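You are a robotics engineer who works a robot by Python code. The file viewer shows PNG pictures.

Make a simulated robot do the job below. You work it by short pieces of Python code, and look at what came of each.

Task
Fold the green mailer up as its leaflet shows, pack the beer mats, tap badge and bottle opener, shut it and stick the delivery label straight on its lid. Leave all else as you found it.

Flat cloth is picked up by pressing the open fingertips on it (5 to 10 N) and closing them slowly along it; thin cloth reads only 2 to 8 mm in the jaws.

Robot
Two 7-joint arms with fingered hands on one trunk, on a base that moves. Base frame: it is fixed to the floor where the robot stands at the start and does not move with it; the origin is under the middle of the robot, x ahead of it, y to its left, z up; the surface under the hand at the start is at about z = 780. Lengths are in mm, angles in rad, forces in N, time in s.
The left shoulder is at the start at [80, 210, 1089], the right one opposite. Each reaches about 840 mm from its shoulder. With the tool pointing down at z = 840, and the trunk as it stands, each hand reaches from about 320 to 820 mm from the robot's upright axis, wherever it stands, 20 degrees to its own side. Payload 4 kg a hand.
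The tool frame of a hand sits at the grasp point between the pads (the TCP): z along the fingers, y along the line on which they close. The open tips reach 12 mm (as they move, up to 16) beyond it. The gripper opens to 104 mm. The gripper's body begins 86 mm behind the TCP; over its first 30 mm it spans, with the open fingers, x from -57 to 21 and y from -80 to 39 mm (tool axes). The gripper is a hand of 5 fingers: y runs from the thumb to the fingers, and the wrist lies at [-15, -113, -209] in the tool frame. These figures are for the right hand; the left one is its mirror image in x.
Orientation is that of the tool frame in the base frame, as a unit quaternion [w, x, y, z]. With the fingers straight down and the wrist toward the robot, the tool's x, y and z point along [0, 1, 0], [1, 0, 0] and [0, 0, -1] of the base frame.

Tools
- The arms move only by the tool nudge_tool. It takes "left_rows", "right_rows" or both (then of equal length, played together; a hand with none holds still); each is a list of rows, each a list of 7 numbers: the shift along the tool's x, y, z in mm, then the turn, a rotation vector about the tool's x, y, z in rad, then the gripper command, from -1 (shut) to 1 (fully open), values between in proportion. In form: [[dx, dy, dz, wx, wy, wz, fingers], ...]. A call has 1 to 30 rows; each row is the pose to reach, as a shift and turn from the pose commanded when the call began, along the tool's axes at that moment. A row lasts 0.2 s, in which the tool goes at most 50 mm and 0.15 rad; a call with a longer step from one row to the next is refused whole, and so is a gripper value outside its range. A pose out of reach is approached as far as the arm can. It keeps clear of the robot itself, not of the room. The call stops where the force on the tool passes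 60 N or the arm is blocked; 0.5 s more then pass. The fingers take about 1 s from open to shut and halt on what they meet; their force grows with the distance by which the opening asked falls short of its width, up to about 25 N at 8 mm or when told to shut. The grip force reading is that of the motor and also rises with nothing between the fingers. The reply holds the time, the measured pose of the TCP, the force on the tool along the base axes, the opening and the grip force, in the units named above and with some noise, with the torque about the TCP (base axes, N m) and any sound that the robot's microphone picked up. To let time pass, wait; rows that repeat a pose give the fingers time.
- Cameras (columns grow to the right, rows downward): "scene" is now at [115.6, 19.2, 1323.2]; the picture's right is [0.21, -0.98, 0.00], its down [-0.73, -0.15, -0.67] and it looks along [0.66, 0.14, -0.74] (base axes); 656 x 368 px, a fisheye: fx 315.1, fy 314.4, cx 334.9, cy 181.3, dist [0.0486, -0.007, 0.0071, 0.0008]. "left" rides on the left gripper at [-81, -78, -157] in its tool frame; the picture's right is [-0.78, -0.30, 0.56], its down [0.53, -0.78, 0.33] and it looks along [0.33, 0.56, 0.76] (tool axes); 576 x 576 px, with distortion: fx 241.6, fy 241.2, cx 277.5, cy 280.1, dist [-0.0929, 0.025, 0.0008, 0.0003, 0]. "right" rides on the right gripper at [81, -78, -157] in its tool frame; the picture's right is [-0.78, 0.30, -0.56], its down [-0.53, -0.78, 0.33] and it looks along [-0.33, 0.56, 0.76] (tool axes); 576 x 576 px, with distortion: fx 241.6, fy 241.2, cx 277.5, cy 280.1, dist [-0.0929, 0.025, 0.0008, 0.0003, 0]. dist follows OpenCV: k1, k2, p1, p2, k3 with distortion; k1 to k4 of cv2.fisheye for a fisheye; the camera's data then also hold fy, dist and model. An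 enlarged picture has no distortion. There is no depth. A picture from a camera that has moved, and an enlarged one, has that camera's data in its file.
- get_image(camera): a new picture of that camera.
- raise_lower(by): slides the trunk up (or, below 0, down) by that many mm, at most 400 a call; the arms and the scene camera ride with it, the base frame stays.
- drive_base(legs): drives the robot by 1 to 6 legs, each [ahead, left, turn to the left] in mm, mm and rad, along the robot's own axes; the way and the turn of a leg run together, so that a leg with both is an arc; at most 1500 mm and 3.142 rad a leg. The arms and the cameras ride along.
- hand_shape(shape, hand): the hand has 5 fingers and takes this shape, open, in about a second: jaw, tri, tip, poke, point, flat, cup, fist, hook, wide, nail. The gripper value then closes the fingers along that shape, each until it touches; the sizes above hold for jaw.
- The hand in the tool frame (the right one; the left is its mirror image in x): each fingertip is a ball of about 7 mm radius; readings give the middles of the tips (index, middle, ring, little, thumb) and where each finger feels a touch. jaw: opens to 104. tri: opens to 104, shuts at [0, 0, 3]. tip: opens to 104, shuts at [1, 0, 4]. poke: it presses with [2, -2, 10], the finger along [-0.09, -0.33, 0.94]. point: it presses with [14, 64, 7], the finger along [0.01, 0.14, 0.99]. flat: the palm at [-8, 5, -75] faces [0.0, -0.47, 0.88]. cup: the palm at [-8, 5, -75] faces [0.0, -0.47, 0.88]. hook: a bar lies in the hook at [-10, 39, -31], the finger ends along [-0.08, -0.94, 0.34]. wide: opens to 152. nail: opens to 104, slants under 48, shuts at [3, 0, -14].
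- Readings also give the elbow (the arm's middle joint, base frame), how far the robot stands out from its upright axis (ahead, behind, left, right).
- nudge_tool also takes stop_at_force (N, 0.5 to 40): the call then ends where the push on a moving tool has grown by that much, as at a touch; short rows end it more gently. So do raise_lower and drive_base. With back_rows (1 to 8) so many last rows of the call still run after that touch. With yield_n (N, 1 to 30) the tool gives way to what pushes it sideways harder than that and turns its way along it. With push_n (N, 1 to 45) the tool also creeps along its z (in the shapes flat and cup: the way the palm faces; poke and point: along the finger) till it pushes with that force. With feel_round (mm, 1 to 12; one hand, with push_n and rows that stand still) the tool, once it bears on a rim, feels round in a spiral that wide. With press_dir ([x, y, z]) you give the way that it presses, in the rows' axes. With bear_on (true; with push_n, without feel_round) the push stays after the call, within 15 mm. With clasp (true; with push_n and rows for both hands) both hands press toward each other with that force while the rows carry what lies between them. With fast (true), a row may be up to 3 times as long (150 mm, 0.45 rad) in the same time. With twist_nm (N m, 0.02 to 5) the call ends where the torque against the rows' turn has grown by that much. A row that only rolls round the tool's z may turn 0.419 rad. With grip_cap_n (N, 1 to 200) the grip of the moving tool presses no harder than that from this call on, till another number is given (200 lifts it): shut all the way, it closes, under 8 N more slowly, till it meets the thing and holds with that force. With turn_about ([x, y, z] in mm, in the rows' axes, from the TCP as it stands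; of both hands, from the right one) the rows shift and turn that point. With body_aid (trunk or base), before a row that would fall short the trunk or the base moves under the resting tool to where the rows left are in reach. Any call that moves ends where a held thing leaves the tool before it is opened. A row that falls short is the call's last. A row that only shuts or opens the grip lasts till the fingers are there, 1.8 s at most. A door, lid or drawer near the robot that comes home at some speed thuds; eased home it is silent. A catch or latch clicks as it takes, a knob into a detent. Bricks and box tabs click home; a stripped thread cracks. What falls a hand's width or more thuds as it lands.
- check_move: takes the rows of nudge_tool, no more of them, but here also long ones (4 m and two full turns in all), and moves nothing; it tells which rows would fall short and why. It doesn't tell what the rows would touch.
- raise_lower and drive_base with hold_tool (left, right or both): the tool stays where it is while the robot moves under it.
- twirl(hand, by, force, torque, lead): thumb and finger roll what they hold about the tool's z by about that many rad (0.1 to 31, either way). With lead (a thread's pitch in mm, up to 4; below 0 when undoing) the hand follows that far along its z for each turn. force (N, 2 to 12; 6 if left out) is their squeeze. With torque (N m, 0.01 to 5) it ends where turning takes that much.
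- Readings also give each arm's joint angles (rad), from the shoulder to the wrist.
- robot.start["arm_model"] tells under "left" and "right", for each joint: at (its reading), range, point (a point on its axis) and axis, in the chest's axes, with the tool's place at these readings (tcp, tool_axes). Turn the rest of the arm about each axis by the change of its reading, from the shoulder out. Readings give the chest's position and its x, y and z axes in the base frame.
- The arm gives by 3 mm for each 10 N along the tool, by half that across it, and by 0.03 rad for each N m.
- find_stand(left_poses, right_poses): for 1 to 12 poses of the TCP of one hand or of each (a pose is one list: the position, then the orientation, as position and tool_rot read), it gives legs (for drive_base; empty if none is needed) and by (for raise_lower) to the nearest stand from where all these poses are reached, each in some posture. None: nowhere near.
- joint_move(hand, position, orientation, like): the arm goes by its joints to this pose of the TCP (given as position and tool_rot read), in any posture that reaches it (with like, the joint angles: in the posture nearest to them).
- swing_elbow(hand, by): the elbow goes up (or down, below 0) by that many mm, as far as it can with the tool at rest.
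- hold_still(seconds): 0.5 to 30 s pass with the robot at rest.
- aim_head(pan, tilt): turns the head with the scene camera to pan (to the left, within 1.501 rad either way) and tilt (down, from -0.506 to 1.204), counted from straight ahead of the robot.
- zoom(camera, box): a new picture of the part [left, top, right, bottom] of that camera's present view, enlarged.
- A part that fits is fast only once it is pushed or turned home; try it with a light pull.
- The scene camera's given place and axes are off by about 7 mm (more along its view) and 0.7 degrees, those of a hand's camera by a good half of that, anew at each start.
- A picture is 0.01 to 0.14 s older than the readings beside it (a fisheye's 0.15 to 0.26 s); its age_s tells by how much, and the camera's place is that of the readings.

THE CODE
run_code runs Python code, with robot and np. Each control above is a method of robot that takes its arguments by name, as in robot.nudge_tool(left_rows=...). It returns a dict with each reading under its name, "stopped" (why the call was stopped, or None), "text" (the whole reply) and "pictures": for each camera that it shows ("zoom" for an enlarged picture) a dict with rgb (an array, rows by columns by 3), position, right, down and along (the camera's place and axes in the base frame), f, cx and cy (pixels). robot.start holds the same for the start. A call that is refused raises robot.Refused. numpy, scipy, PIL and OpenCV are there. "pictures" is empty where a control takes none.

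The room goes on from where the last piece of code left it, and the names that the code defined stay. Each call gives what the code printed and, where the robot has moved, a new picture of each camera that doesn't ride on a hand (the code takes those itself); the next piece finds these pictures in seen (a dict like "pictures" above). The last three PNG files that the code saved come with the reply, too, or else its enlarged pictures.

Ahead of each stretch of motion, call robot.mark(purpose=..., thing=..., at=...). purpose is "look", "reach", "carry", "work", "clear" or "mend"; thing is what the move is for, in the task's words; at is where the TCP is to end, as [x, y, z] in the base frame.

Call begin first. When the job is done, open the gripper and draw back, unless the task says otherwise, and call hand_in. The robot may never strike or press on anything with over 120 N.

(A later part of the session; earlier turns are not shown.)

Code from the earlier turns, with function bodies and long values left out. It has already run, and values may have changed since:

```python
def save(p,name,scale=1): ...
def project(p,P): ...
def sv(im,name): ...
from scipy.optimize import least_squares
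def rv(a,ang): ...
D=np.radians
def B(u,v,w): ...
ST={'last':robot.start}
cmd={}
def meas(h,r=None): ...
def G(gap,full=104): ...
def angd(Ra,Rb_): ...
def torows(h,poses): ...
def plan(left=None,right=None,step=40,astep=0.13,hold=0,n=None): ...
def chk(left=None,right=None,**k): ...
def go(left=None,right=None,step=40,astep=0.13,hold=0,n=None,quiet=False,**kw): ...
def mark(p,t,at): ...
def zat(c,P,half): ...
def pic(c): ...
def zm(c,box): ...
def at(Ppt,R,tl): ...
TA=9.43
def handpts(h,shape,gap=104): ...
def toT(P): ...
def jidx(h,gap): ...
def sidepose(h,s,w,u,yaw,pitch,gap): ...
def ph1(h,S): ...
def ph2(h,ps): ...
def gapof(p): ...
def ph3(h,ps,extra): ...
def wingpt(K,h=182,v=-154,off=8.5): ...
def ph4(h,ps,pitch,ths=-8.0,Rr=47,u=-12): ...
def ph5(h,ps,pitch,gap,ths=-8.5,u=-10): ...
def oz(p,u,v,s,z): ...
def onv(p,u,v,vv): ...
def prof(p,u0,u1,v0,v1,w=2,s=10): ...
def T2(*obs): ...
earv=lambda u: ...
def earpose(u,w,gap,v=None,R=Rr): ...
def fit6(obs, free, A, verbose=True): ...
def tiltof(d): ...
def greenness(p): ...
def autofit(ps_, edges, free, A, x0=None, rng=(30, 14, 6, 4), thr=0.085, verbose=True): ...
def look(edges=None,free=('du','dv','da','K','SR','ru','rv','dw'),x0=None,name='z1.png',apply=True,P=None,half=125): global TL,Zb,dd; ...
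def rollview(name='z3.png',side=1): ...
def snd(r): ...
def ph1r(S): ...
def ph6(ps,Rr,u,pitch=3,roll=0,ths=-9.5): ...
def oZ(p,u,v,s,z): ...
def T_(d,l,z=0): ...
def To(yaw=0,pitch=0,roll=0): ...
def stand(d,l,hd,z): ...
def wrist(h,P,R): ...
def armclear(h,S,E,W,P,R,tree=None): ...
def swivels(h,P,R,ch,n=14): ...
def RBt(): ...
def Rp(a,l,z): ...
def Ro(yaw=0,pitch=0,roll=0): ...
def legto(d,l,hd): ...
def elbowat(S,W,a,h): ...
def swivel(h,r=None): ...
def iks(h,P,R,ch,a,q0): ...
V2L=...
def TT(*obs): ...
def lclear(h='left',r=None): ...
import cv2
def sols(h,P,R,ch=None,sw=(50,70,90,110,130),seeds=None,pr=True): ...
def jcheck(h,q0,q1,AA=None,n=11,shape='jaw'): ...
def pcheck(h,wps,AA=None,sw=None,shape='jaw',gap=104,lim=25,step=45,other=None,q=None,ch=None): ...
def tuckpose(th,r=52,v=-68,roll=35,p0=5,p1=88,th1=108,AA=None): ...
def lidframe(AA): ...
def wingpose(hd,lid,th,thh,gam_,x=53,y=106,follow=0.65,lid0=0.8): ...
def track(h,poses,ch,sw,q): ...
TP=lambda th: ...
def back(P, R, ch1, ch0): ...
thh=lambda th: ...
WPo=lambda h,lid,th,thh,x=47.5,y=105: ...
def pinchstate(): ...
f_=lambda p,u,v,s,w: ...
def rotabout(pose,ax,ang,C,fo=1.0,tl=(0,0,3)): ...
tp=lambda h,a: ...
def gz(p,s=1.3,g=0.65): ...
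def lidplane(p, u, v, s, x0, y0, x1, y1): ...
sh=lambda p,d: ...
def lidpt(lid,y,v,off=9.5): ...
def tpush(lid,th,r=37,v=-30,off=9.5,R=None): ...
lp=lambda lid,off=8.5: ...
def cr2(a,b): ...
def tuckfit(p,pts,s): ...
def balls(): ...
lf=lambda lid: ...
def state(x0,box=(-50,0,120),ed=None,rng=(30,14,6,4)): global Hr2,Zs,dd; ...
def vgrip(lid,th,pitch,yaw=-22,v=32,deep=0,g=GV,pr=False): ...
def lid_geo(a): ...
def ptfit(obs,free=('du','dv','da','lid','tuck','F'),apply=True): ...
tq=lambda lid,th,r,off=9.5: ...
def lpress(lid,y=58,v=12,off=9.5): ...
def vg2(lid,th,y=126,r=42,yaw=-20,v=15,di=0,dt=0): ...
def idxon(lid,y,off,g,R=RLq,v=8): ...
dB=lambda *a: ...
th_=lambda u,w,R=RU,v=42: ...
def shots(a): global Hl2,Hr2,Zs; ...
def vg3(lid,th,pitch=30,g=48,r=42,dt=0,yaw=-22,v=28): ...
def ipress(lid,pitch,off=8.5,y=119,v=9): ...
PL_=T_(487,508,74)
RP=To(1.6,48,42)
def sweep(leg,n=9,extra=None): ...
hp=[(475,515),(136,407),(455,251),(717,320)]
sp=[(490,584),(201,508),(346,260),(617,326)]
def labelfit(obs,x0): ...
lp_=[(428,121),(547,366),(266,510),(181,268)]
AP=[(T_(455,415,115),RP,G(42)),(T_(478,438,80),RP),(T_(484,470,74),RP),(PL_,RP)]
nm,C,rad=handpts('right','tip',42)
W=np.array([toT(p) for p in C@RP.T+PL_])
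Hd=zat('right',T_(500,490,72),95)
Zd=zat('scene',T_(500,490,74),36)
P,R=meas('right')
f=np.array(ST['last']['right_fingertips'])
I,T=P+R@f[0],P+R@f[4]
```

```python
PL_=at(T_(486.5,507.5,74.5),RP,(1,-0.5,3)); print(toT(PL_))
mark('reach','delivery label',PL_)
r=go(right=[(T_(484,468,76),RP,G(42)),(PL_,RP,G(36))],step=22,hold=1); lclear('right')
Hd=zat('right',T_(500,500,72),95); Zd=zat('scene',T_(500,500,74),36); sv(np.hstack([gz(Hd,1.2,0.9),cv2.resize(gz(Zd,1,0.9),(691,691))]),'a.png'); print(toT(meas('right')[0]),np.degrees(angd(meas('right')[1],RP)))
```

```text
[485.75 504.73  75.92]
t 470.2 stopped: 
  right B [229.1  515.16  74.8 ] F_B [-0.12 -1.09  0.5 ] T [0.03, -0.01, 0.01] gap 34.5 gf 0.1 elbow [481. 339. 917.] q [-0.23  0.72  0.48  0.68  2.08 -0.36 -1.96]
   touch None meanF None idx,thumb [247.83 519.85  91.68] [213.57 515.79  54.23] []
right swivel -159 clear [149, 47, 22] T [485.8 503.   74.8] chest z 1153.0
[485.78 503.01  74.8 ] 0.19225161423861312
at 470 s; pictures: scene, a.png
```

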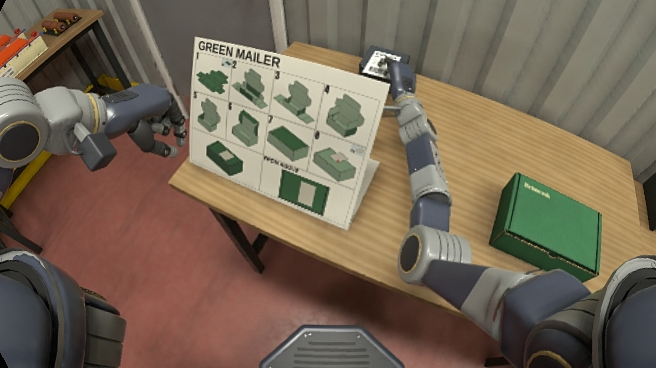

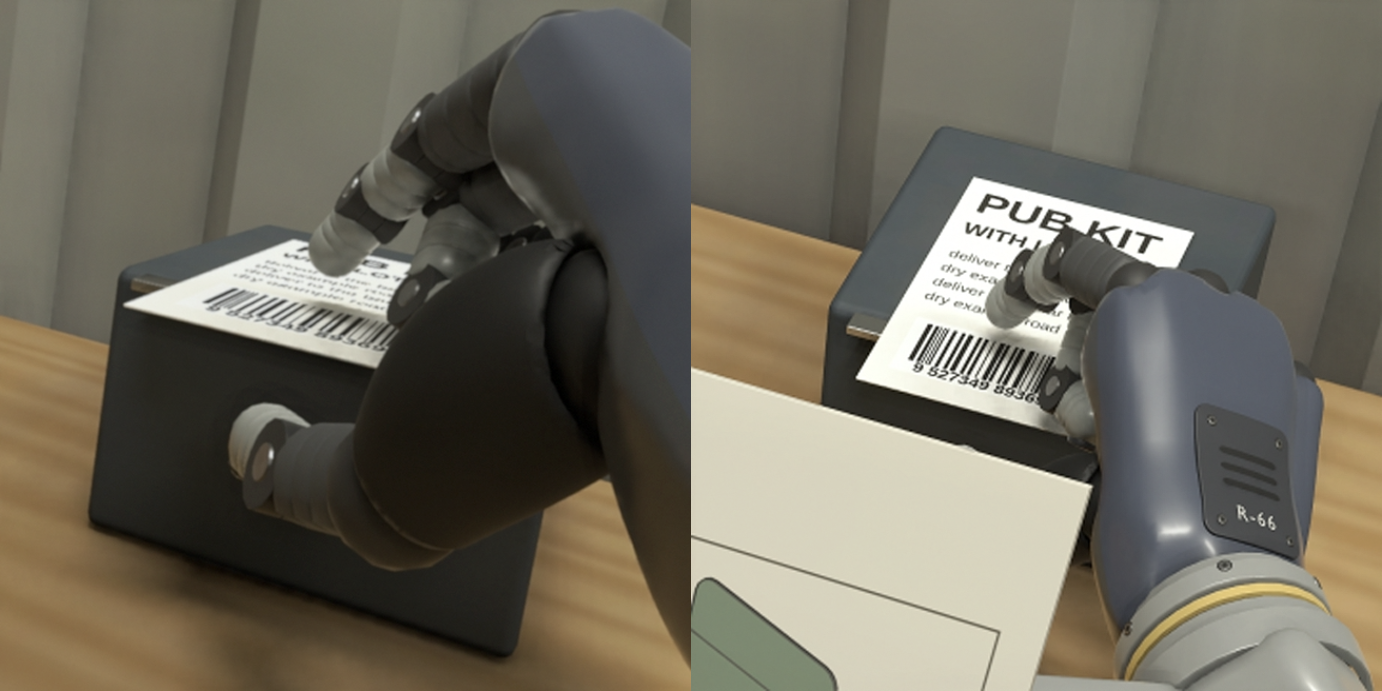

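```python
r=go(right=[(PL_+dB(0,0,0.8),RP,G(14)),(None,None,G(4)),(None,None,-1.0)],n=4,hold=2,grip_cap_n=10); print(r['right_fingertips'],snd(r))
Hd=zat('right',T_(500,500,72),95); Zd=zat('scene',T_(500,500,74),36); sv(np.hstack([gz(Hd,1.2,0.9),cv2.resize(gz(Zd,1,0.9),(691,691))]),'a.png')
```

```text
t 473.2 stopped: 
  right B [228.8 515.2  76.4] F_B [-0.09  0.11  0.6 ] T [0.05, -0.05, 0.0] gap 10.9 gf 4.4 elbow [481. 339. 917.] q [-0.23  0.72  0.48  0.68  2.08 -0.36 -1.96]
   touch [[-3.4, 5.2, 7.3], None, None, None, [2.1, -9.0, -8.3]] meanF [-0.19 -0.33  0.67] idx,thumb [235.49 518.13  81.21] [223.4  516.52  68.5 ] []
[[0.5, 8.2, 3.0], [-8.4, -3.0, -55.1], [-25.4, -6.6, -63.3], [-36.1, -7.2, -67.8], [0.4, -9.4, 2.2]] []
at 473 s; pictures: scene, a.png
```

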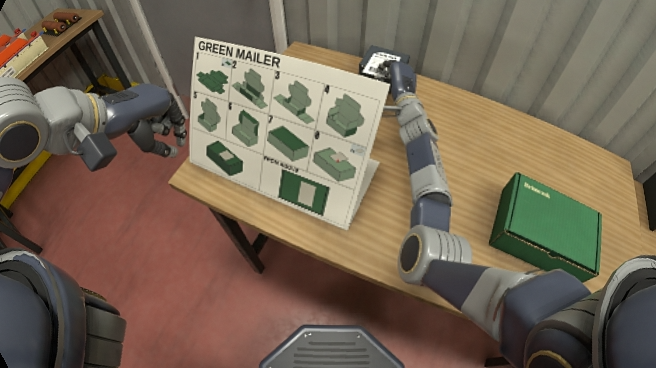

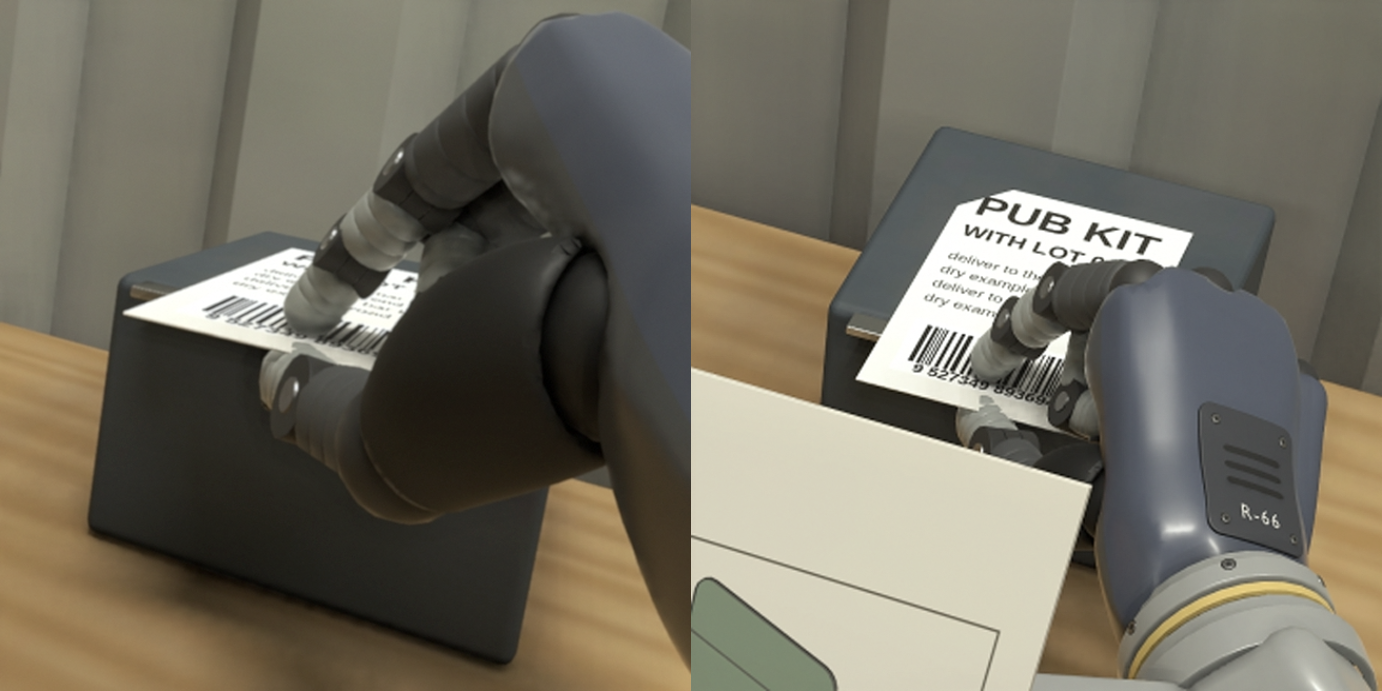

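```python
mark('carry','delivery label',B(-42,-20,105))
Pr=cmd['right'][0]; dT=lambda *a: T_(*a)-T_(0,0,0)
r=go(right=[(Pr+dT(0.5,0,12),RP,-1.),(Pr+dT(2,0,26),RP,-1.)],n=6,stop_at_force=6,hold=1); print(r['right_fingertips'],snd(r))
Hd=zat('right',T_(510,500,85),95); Zd=zat('scene',T_(510,500,85),36); sv(np.hstack([gz(Hd,1.2,0.9),cv2.resize(gz(Zd,1,0.9),(691,691))]),'a.png')
```

```text
t 475.1 stopped: 
  right B [230.8  515.98 102.5 ] F_B [-0.03 -0.3   0.6 ] T [-0.02, 0.01, -0.02] gap 7.6 gf 4.6 elbow [483. 335. 914.] q [-0.2   0.7   0.36  0.78  2.   -0.28 -1.77]
   touch [[-0.1, 1.6, 5.2], None, None, None, [3.7, -2.4, -1.6]] meanF None idx,thumb [236.95 519.5  106.4 ] [225.62 517.19  95.48] []
[[0.8, 7.2, 3.6], [-8.4, -3.0, -55.1], [-25.4, -6.6, -63.3], [-37.0, -7.8, -68.2], [0.6, -8.6, 1.8]] []
at 475 s; pictures: scene, a.png
```

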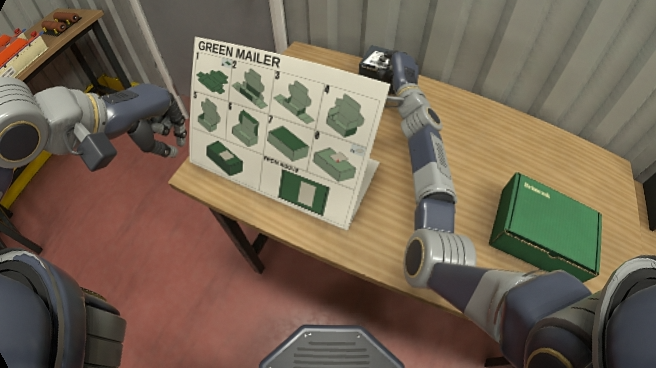

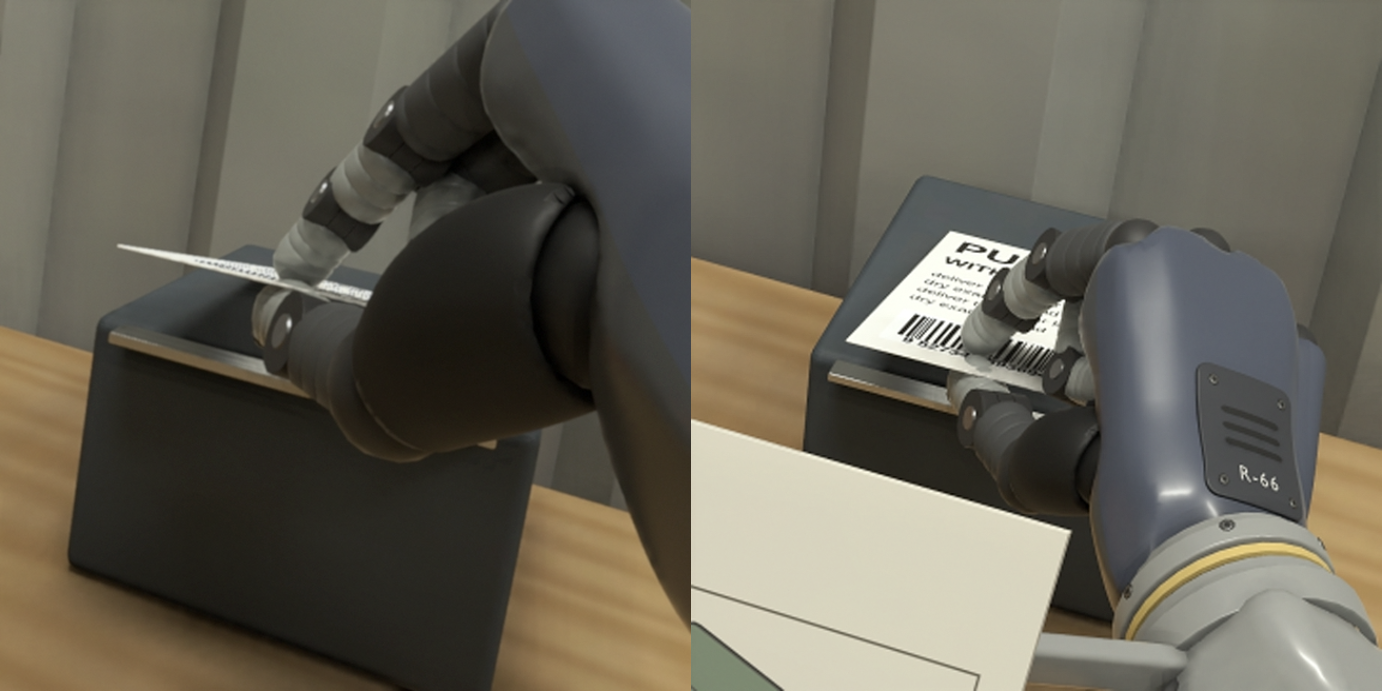

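```python
RP2=To(1.6,57,42)
r=go(right=[(T_(493,504,128),To(1.6,53,42),-1.),(T_(494,502,160),RP2),(T_(488,492,185),RP2)],step=14,hold=1); print(r['right_fingertips'],snd(r)); lclear('right')
P,R=meas('right'); Hd=zat('right',P+dT(45,0,-30),115); Zd=zat('scene',P+dT(40,0,-30),40); sv(gz(Hd,1.5,0.9),'a.png'); sv(gz(Zd,1.3,0.9),'b.png')
```

```text
t 476.9 stopped: 
  right B [232.13 504.36 185.3 ] F_B [ 0.1  -0.92 -0.3 ] T [-0.01, 0.01, -0.01] gap 5.7 gf 4.5 elbow [492. 319. 911.] q [-0.14  0.69  0.23  0.96  1.94 -0.25 -1.67]
   touch [[1.3, 0.4, 1.6], None, None, None, [0.6, -1.8, 2.1]] meanF None idx,thumb [236.28 508.5  189.81] [228.19 505.58 179.45] []
[[2.0, 6.2, 3.5], [-8.4, -3.0, -55.1], [-25.4, -6.6, -63.3], [-37.0, -7.8, -68.2], [1.1, -7.0, 1.0]] []
right swivel -172 clear [163, 63, 30] T [488.2 492.1 185.3] chest z 1153.4
at 477 s; pictures: scene, a.png, b.png
```

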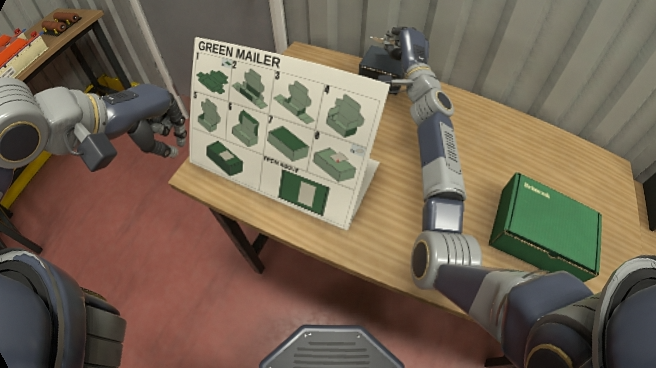

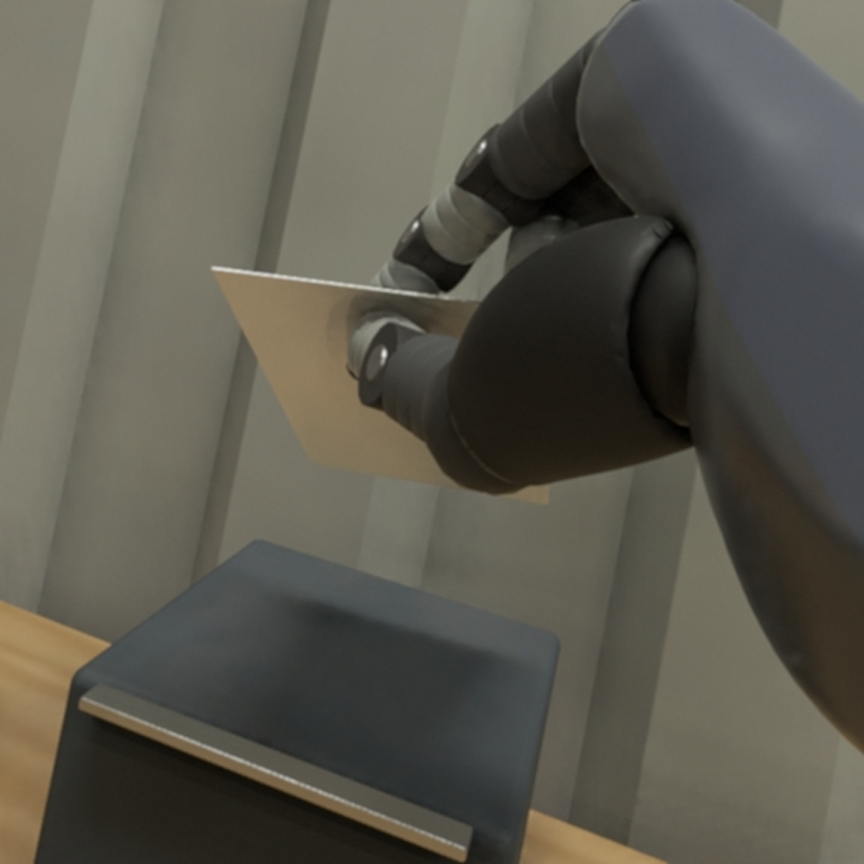

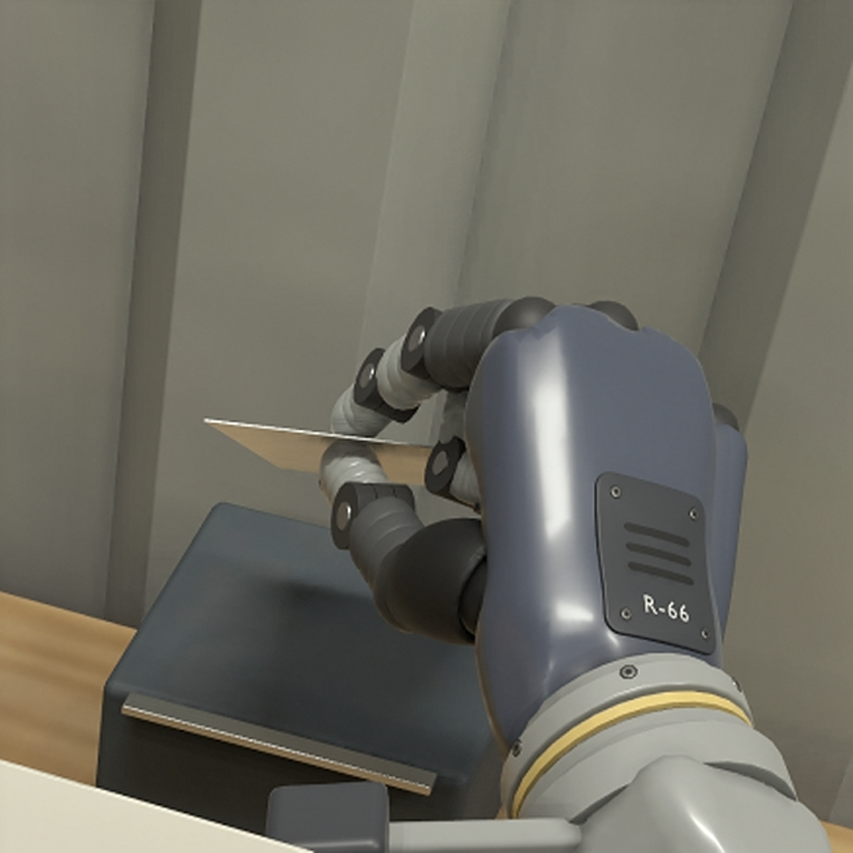

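```python
pr=pic('right'); ps=pic('scene')
sv(gz(pr,1.8,0.8),'a.png'); sv(gz(ps,2,0.8),'b.png')
P,R=meas('right')
zs=zat('scene',P+np.array([40,0,-20]),60); sv(gz(zs,2,0.8),'c.png')
print(zs['rgb'].shape)
```

```text
(656, 656, 3)
at 477 s; pictures: a.png, b.png, c.png
```

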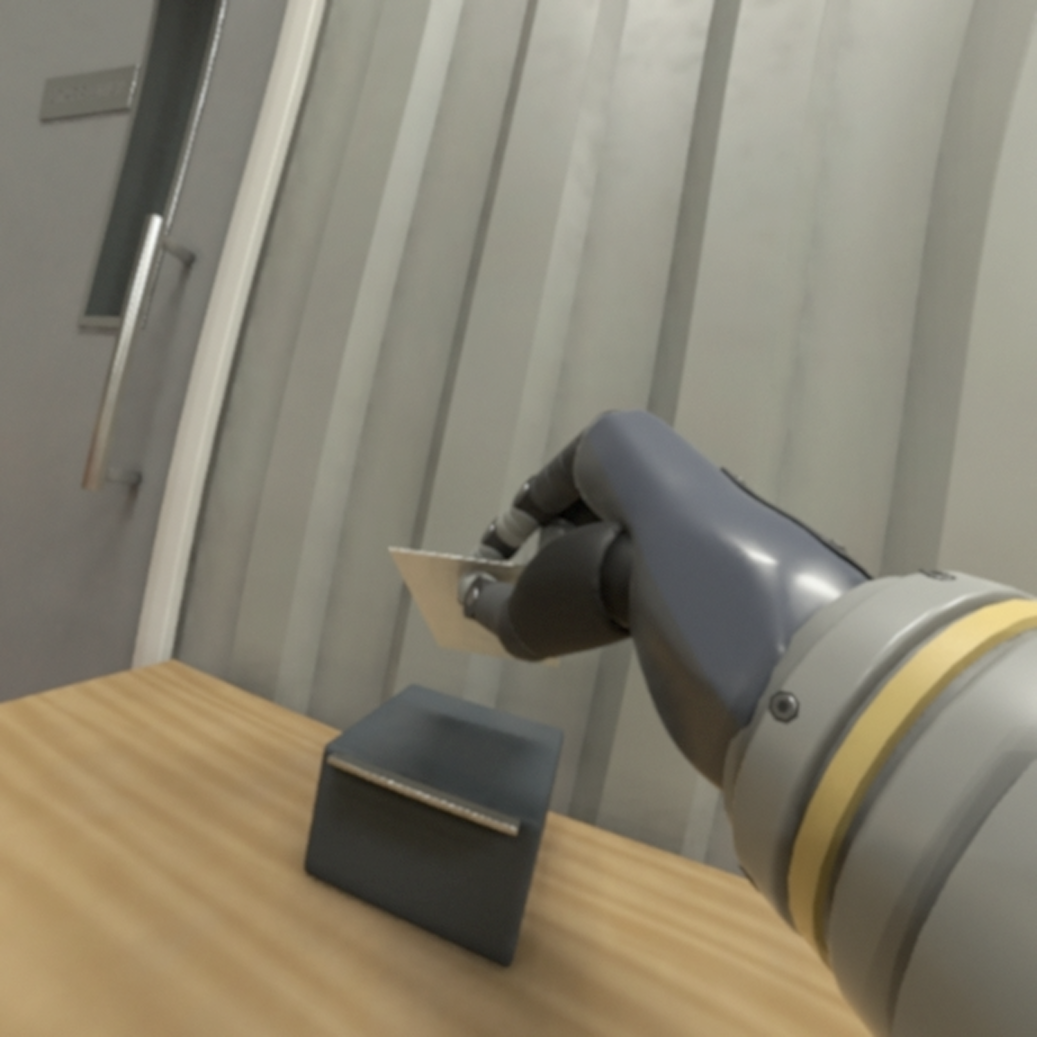

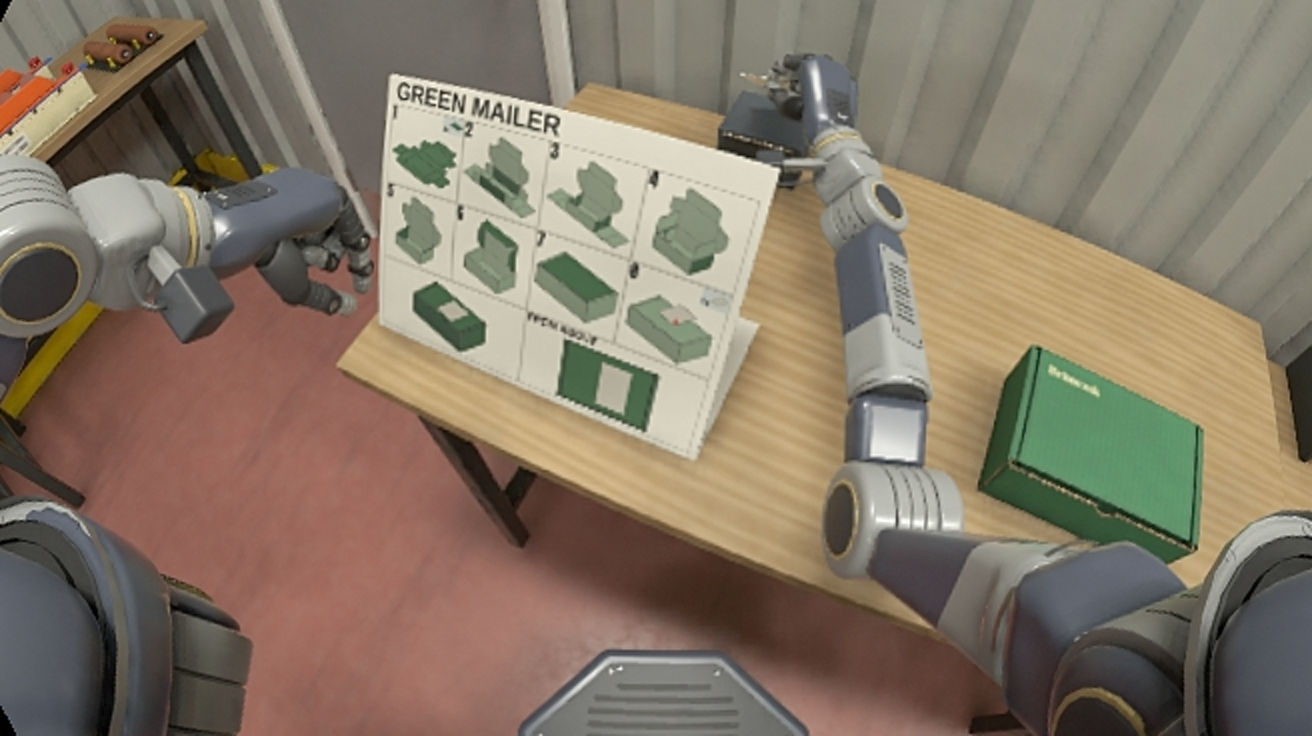

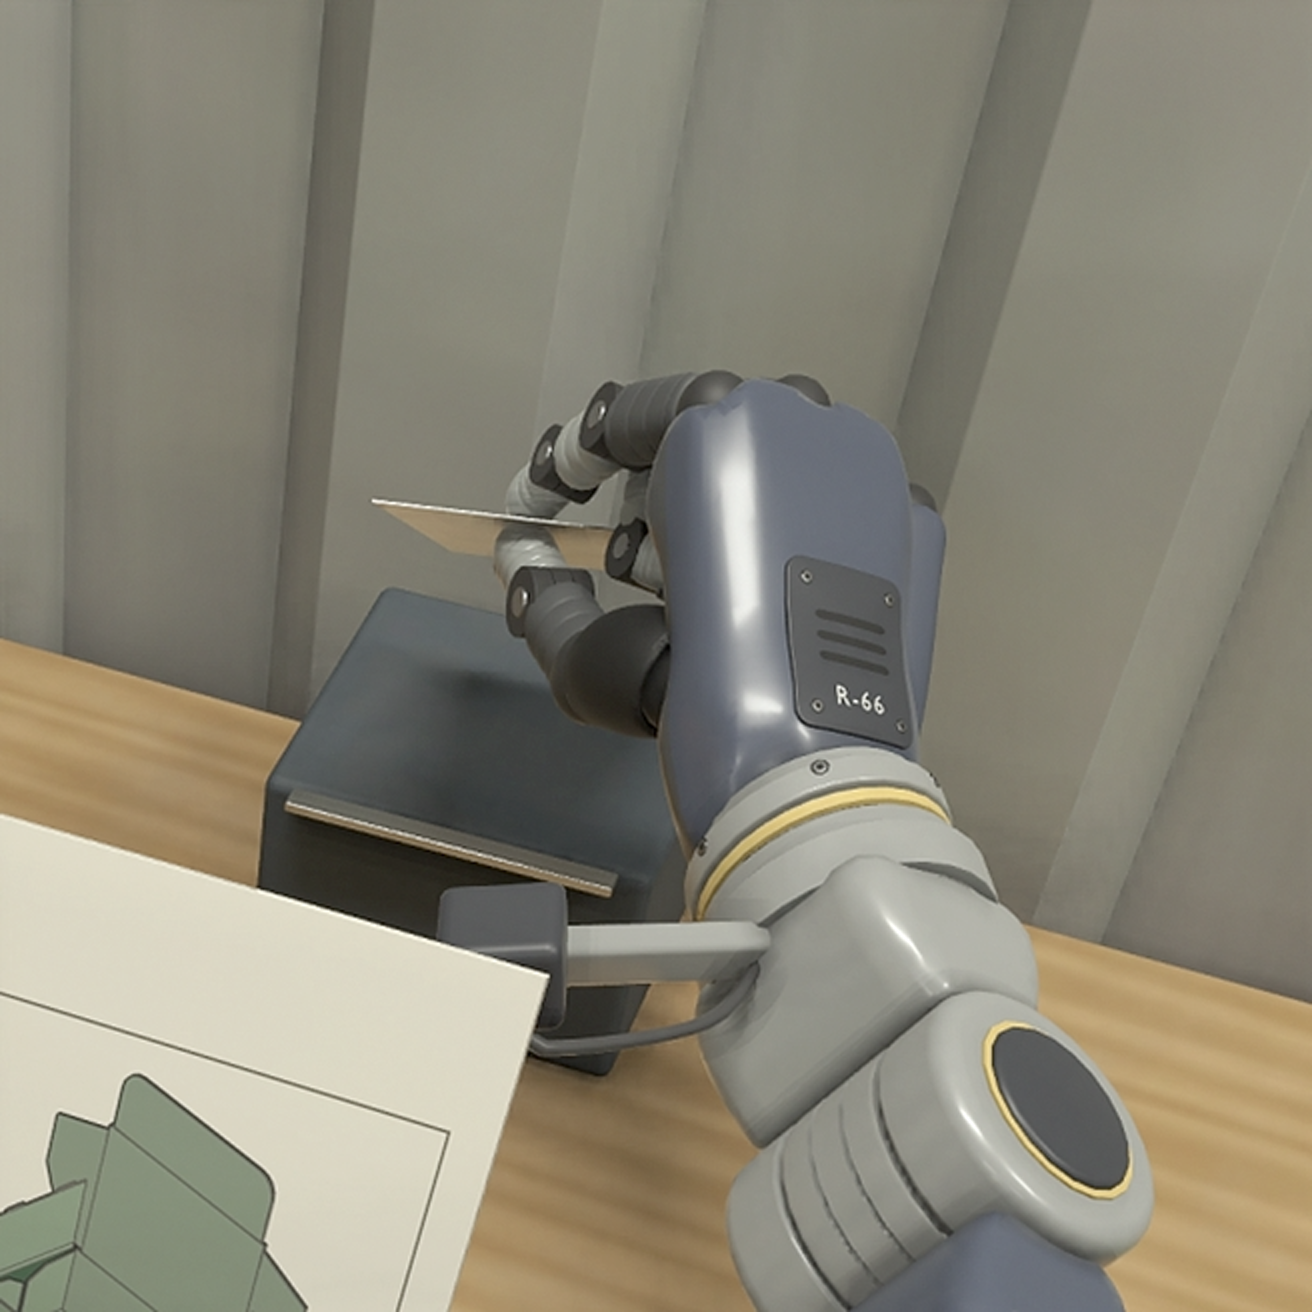

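```python
z1=zm('scene',[265,150,345,230]); z2=zm('scene',[300,125,370,195]); 
sv(np.hstack([gz(z1,1.3,1),gz(z2,1.3,1)]),'a.png')
Hd2=zm('right',[200,270,330,400]); sv(gz(Hd2,2,0.8),'b.png'); print(Hd2['rgb'].shape)
Zd2=zm('scene',[360,10,420,70]); sv(gz(Zd2,1.6,0.8),'c.png')
```

```text
(576, 576, 3)
at 477 s; pictures: a.png, b.png, c.png
```

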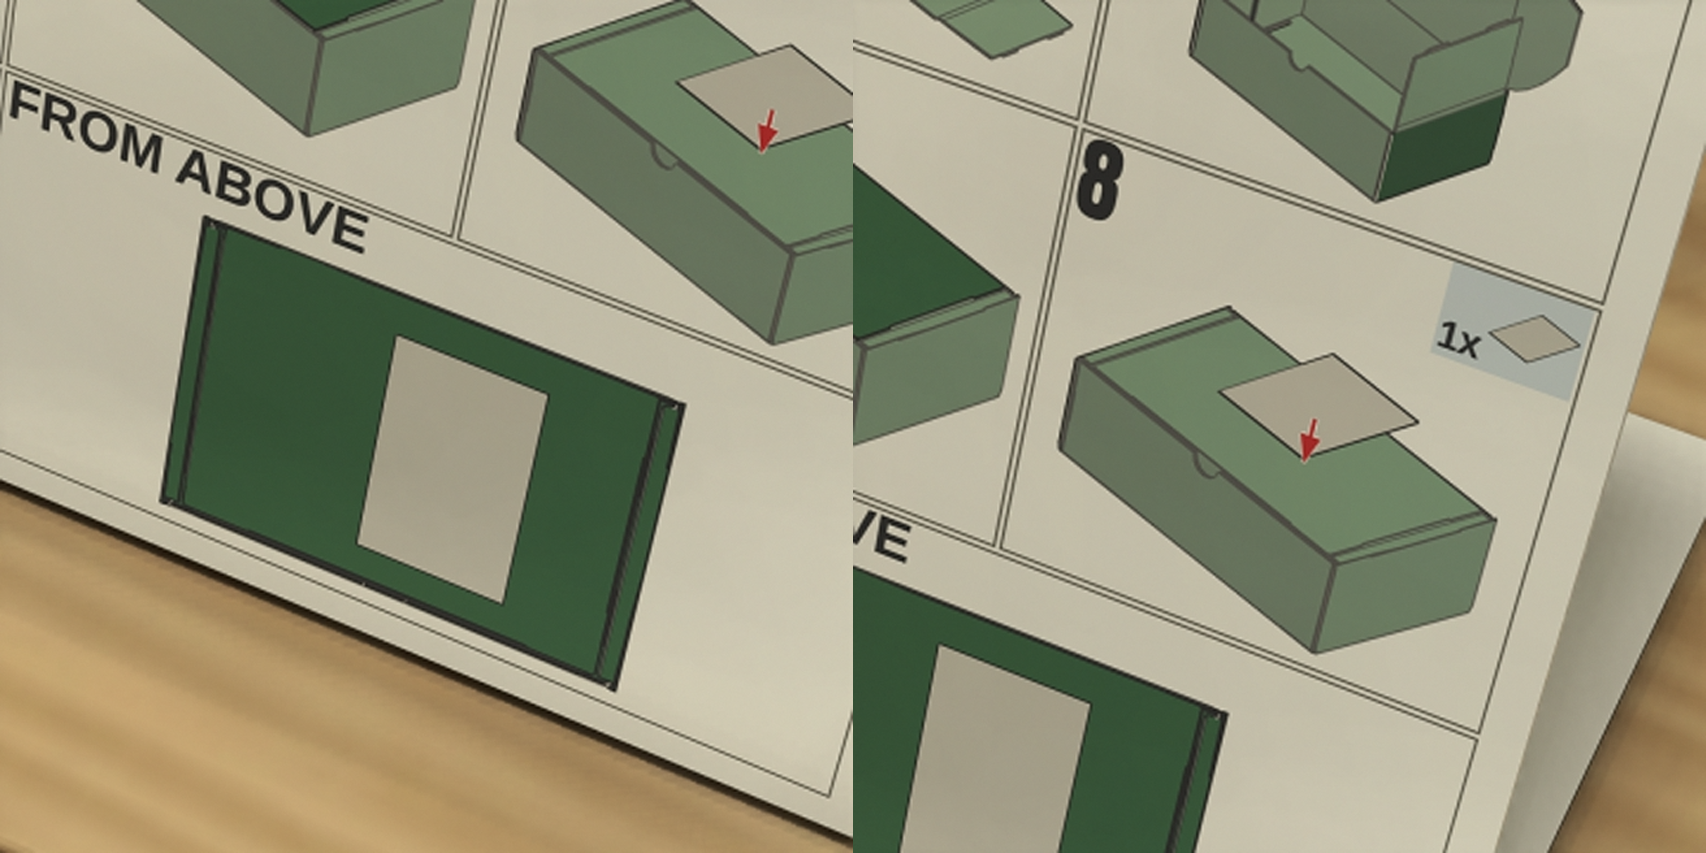

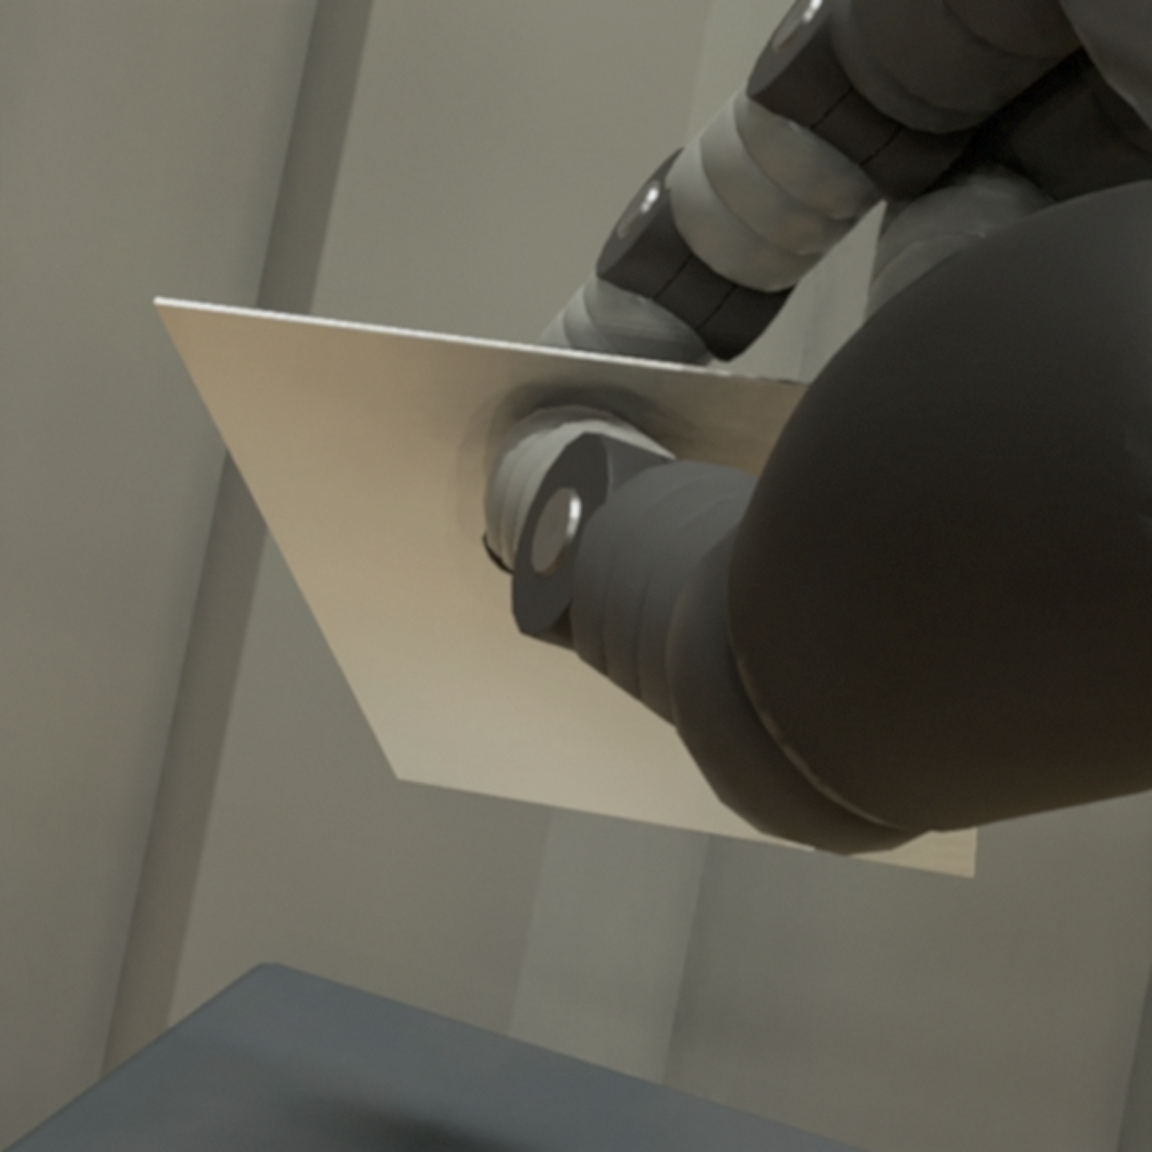

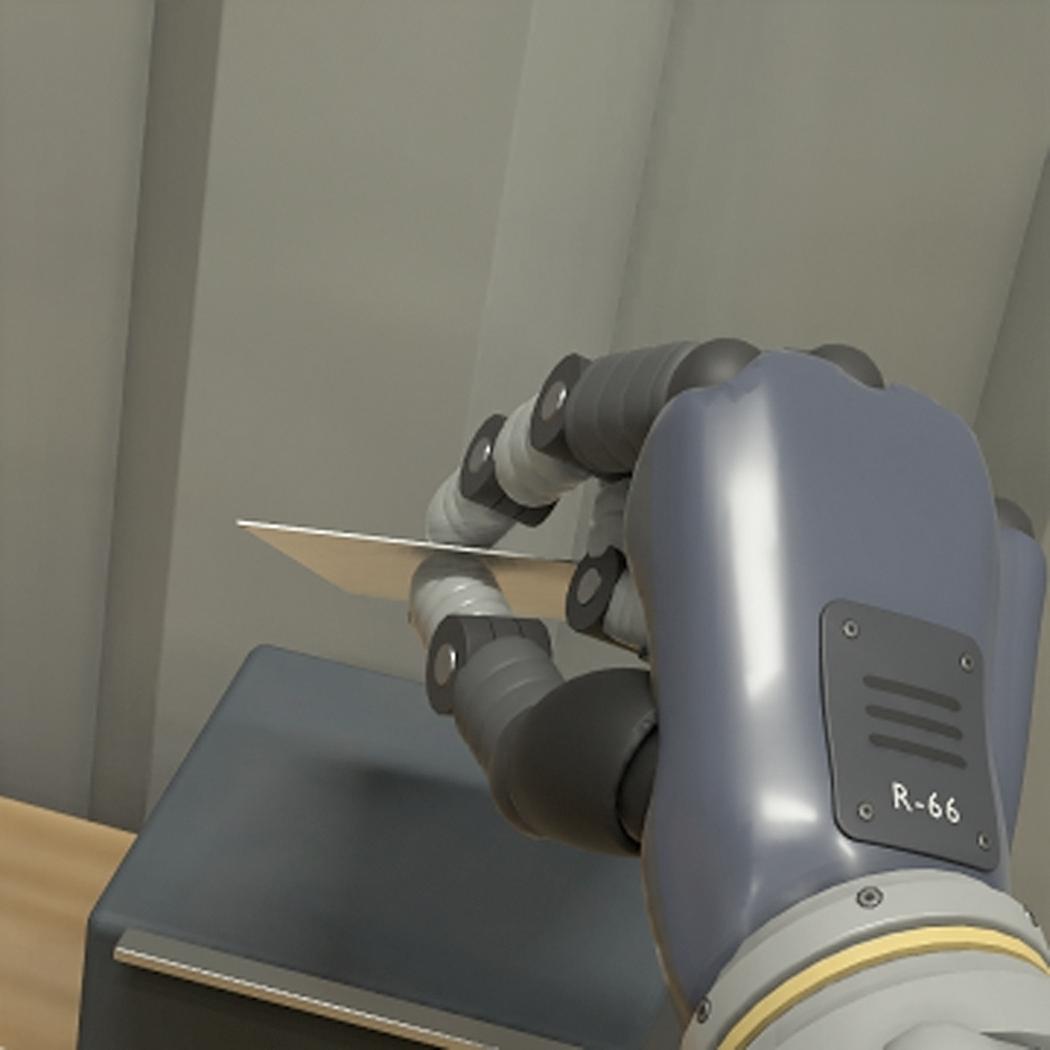

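```python
from scipy.spatial.transform import Rotation as Rot
LL,LW=115,76.6
def lab_pts(c,R): # c: centre; R cols: long axis (to far), left, normal up
    return {'NL':c+R@[-LL/2,LW/2,0],'NR':c+R@[-LL/2,-LW/2,0],'FL':c+R@[LL/2,LW/2,0],'FR':c+R@[LL/2,-LW/2,0]}
def labfit(obs,c0,R0,pin=None,w=None):
    def pose(x): return c0+x[:3], Rot.from_rotvec(x[3:6]).as_matrix()@R0
    def res(x):
        c,R=pose(x); g=lab_pts(c,R); o=[]
        for p,s,k,q,ww in obs:
            q=(np.array(q)+.5)/s-.5; sc=ww*np.linalg.norm(np.array(p['position'])-c)/p['f']
            if isinstance(k,tuple): a,b=project(p,g[k[0]]),project(p,g[k[1]]); o.append(sc*cr2(b-a,q-a)/np.linalg.norm(b-a))
            else: o+=list(sc*(project(p,g[k])-q))
        if pin is not None: o.append(0.5*(pin-c)@R[:,2])
        return np.array(o)
    s=least_squares(res,np.zeros(6)); c,R=pose(s.x); print('res',s.fun.round(1)); return c,R
def labrep(c,R,frame=toT,Rf=None):
    Rf=rv([0,0,1],D(TA)) if Rf is None else Rf
    e=Rot.from_matrix(Rf.T@R).as_euler('ZYX',degrees=True)
    print('centre',frame(c).round(1),'yaw,pitchdown,roll',e.round(1),{k:frame(v).round(1).tolist() for k,v in lab_pts(c,R).items()})
P,R=meas('right'); r=ST['last']
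print({k:r[k] for k in r if k.startswith('right') and 'joint' not in k})
R0=rv([0,0,1],D(TA))@rv([0,1,0],D(38)); c0=P+R0@[45,0,0]
obsH=[(Hd2,2,'NL',(155,302),1),(Hd2,2,'FL',(398,778),1),(Hd2,2,'FR',(975,878),1),(Hd2,2,('NL','NR'),(700,372),1),(Hd2,2,('FR','NR'),(976,832),.5)]
obsZ=[(Zd2,1.6,'NL',(237,523),.5),(Zd2,1.6,'FL',(350,594),.5),(Zd2,1.6,('NL','NR'),(570,563),.5),(Zd2,1.6,('FL','FR'),(565,618),.5)]
for ob in (obsH,obsH+obsZ):
    c,Rl=labfit(ob,c0,R0,pin=P+R@[1,0,4]); labrep(c,Rl)
    print(' in tool',(R.T@(c-P)).round(1),(R.T@Rl).round(3).tolist(),' TCP in label',(Rl.T@(P-c)).round(1))
```

```text
{'right_position': [900.2, 656.1, 965.3], 'right_tool_rot': [0.039, 0.393, 0.74, 0.544], 'right_force': [0.2, -0.9, -0.3], 'right_torque': [-0.01, 0.01, -0.01], 'right_finger_gap': 5.7, 'right_grasp_force': 4.5, 'right_shape': 'tip', 'right_fingertips': [[2.0, 6.2, 3.5], [-8.4, -3.0, -55.1], [-25.4, -6.6, -63.3], [-37.0, -7.8, -68.2], [1.1, -7.0, 1.0]], 'right_touch': [[1.3, 0.4, 1.6], None, None, None, [0.6, -1.8, 2.1]], 'right_elbow': [491.8, 318.8, 910.9]}
res [ 0.  -0.   0.4  0.1 -0.3 -0.1  0.1  0.1  0.4]
centre [524.9 497.3 157.8] yaw,pitchdown,roll [ 1.2 35.7 -6.1] {'NL': [475.1, 534.3, 188.1], 'NR': [481.5, 458.2, 194.7], 'FL': [568.4, 536.3, 120.9], 'FR': [574.8, 460.2, 127.6]}
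 in tool [-27.5  -2.8  36.9] [[-0.671, 0.739, 0.053], [-0.043, -0.11, 0.993], [0.74, 0.664, 0.105]]  TCP in label [-45.9  -4.5   0.3]
res [-0.6  0.  -0.5  0.2 -0.1  0.1 -0.1 -0.1  1.2 -0.5  0.8 -0.4  0.8  0.3  1.5]
centre [520.9 495.9 158.5] yaw,pitchdown,roll [ 2.1 35.3 -6. ] {'NL': [470.3, 532.2, 188.5], 'NR': [477.8, 456.2, 195.0], 'FL': [564.1, 535.7, 122.0], 'FR': [571.5, 459.7, 128.5]}
 in tool [-26.   -4.4  33.3] [[-0.662, 0.747, 0.062], [-0.036, -0.115, 0.993], [0.749, 0.655, 0.104]]  TCP in label [-42.3  -2.9   2.6]
at 477 s; pictures: none, as the robot has not moved
```

```python
c,Rl=labfit(obsH,c0,R0,pin=P+R@[1,0,4])
LT={'c':R.T@(c-P),'R':R.T@Rl}
print(toT(ST['last']['right_elbow']),toT(wrist('right',P,R)))
for leg in (legto(-340,0,0),legto(-330,40,0)):
    print(leg); sweep(leg)
```

```text
res [ 0.  -0.   0.4  0.1 -0.3 -0.1  0.1  0.1  0.4]
[ 30.07 226.23 130.9 ] [308.26 336.98 169.86]
[-122.32294334723427, -269.411269268718, -0.4244154515369347]
0.0 [-278.  287.] [([445, 377, 155], [604, 685, 561], array([-433.,  779.,  366.])), ([163, 63, 30], [114, 105, 190], array([ 30., 226., 131.]))]
0.12 [-279.  250.] [([435, 360, 139], [576, 645, 508], array([-407.,  749.,  366.])), ([213, 126, 60], [92, 61, 129], array([ 25., 173., 131.]))]
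0.25 [-282.  213.] [([427, 345, 125], [549, 606, 455], array([-384.,  719.,  366.])), ([264, 189, 117], [89, 28, 77], array([ 18., 120., 131.]))]
0.38 [-287.  176.] [([421, 332, 113], [525, 568, 404], array([-362.,  687.,  366.])), ([317, 252, 174], [96, 22, 46], array([  8.,  68., 131.]))]
0.5 [-294.  140.] [([420, 322, 103], [504, 533, 354], array([-342.,  654.,  366.])), ([370, 314, 235], [106, 23, 44], array([ -6.,  16., 131.]))]
0.62 [-302.  104.] [([423, 314, 97], [487, 500, 307], array([-323.,  620.,  366.])), ([422, 376, 297], [118, 25, 44], array([-21., -35., 131.]))]
0.75 [-313.   69.] [([427, 308, 115], [473, 471, 265], array([-306.,  585.,  366.])), ([475, 437, 360], [133, 26, 44], array([-40., -85., 131.]))]
0.88 [-326.   34.] [([429, 309, 148], [463, 445, 229], array([-292.,  549.,  366.])), ([528, 499, 423], [153, 32, 45], array([ -61., -134.,  131.]))]
1.0 [-340.   -0.] [([427, 319, 194], [457, 424, 204], array([-279.,  512.,  366.])), ([580, 559, 486], [186, 63, 72], array([ -85., -182.,  131.]))]
[-103.98519396346886, -232.13558511429574, -0.4244154515369347]
0.0 [-278.  287.] [([445, 377, 155], [604, 685, 561], array([-433.,  779.,  366.])), ([163, 63, 30], [114, 105, 190], array([ 30., 226., 131.]))]
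0.12 [-278.  255.] [([435, 360, 138], [578, 648, 512], array([-407.,  755.,  366.])), ([208, 121, 57], [93, 64, 134], array([ 26., 178., 131.]))]
0.25 [-281.  223.] [([427, 344, 124], [554, 613, 464], array([-383.,  729.,  366.])), ([254, 180, 108], [89, 32, 84], array([ 19., 131., 131.]))]
0.38 [-285.  192.] [([420, 331, 111], [532, 578, 417], array([-360.,  702.,  366.])), ([302, 238, 161], [95, 22, 50], array([  9.,  83., 131.]))]
0.5 [-291.  161.] [([415, 320, 101], [511, 545, 371], array([-339.,  674.,  366.])), ([349, 294, 216], [104, 23, 44], array([ -3.,  37., 131.]))]
0.62 [-298.  130.] [([415, 310, 93], [494, 514, 327], array([-319.,  645.,  366.])), ([397, 351, 273], [115, 25, 44], array([-17., -10., 131.]))]
0.75 [-307.   99.] [([418, 303, 96], [478, 485, 286], array([-301.,  615.,  366.])), ([445, 407, 331], [129, 26, 44], array([-34., -55., 131.]))]
0.88 [-318.   69.] [([418, 298, 119], [466, 459, 249], array([-284.,  584.,  366.])), ([492, 463, 389], [145, 28, 44], array([-53., -99., 131.]))]
1.0 [-330.   40.] [([416, 301, 156], [458, 436, 219], array([-269.,  552.,  366.])), ([539, 519, 447], [168, 40, 51], array([ -75., -142.,  131.]))]
at 477 s; pictures: none, as the robot has not moved
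```

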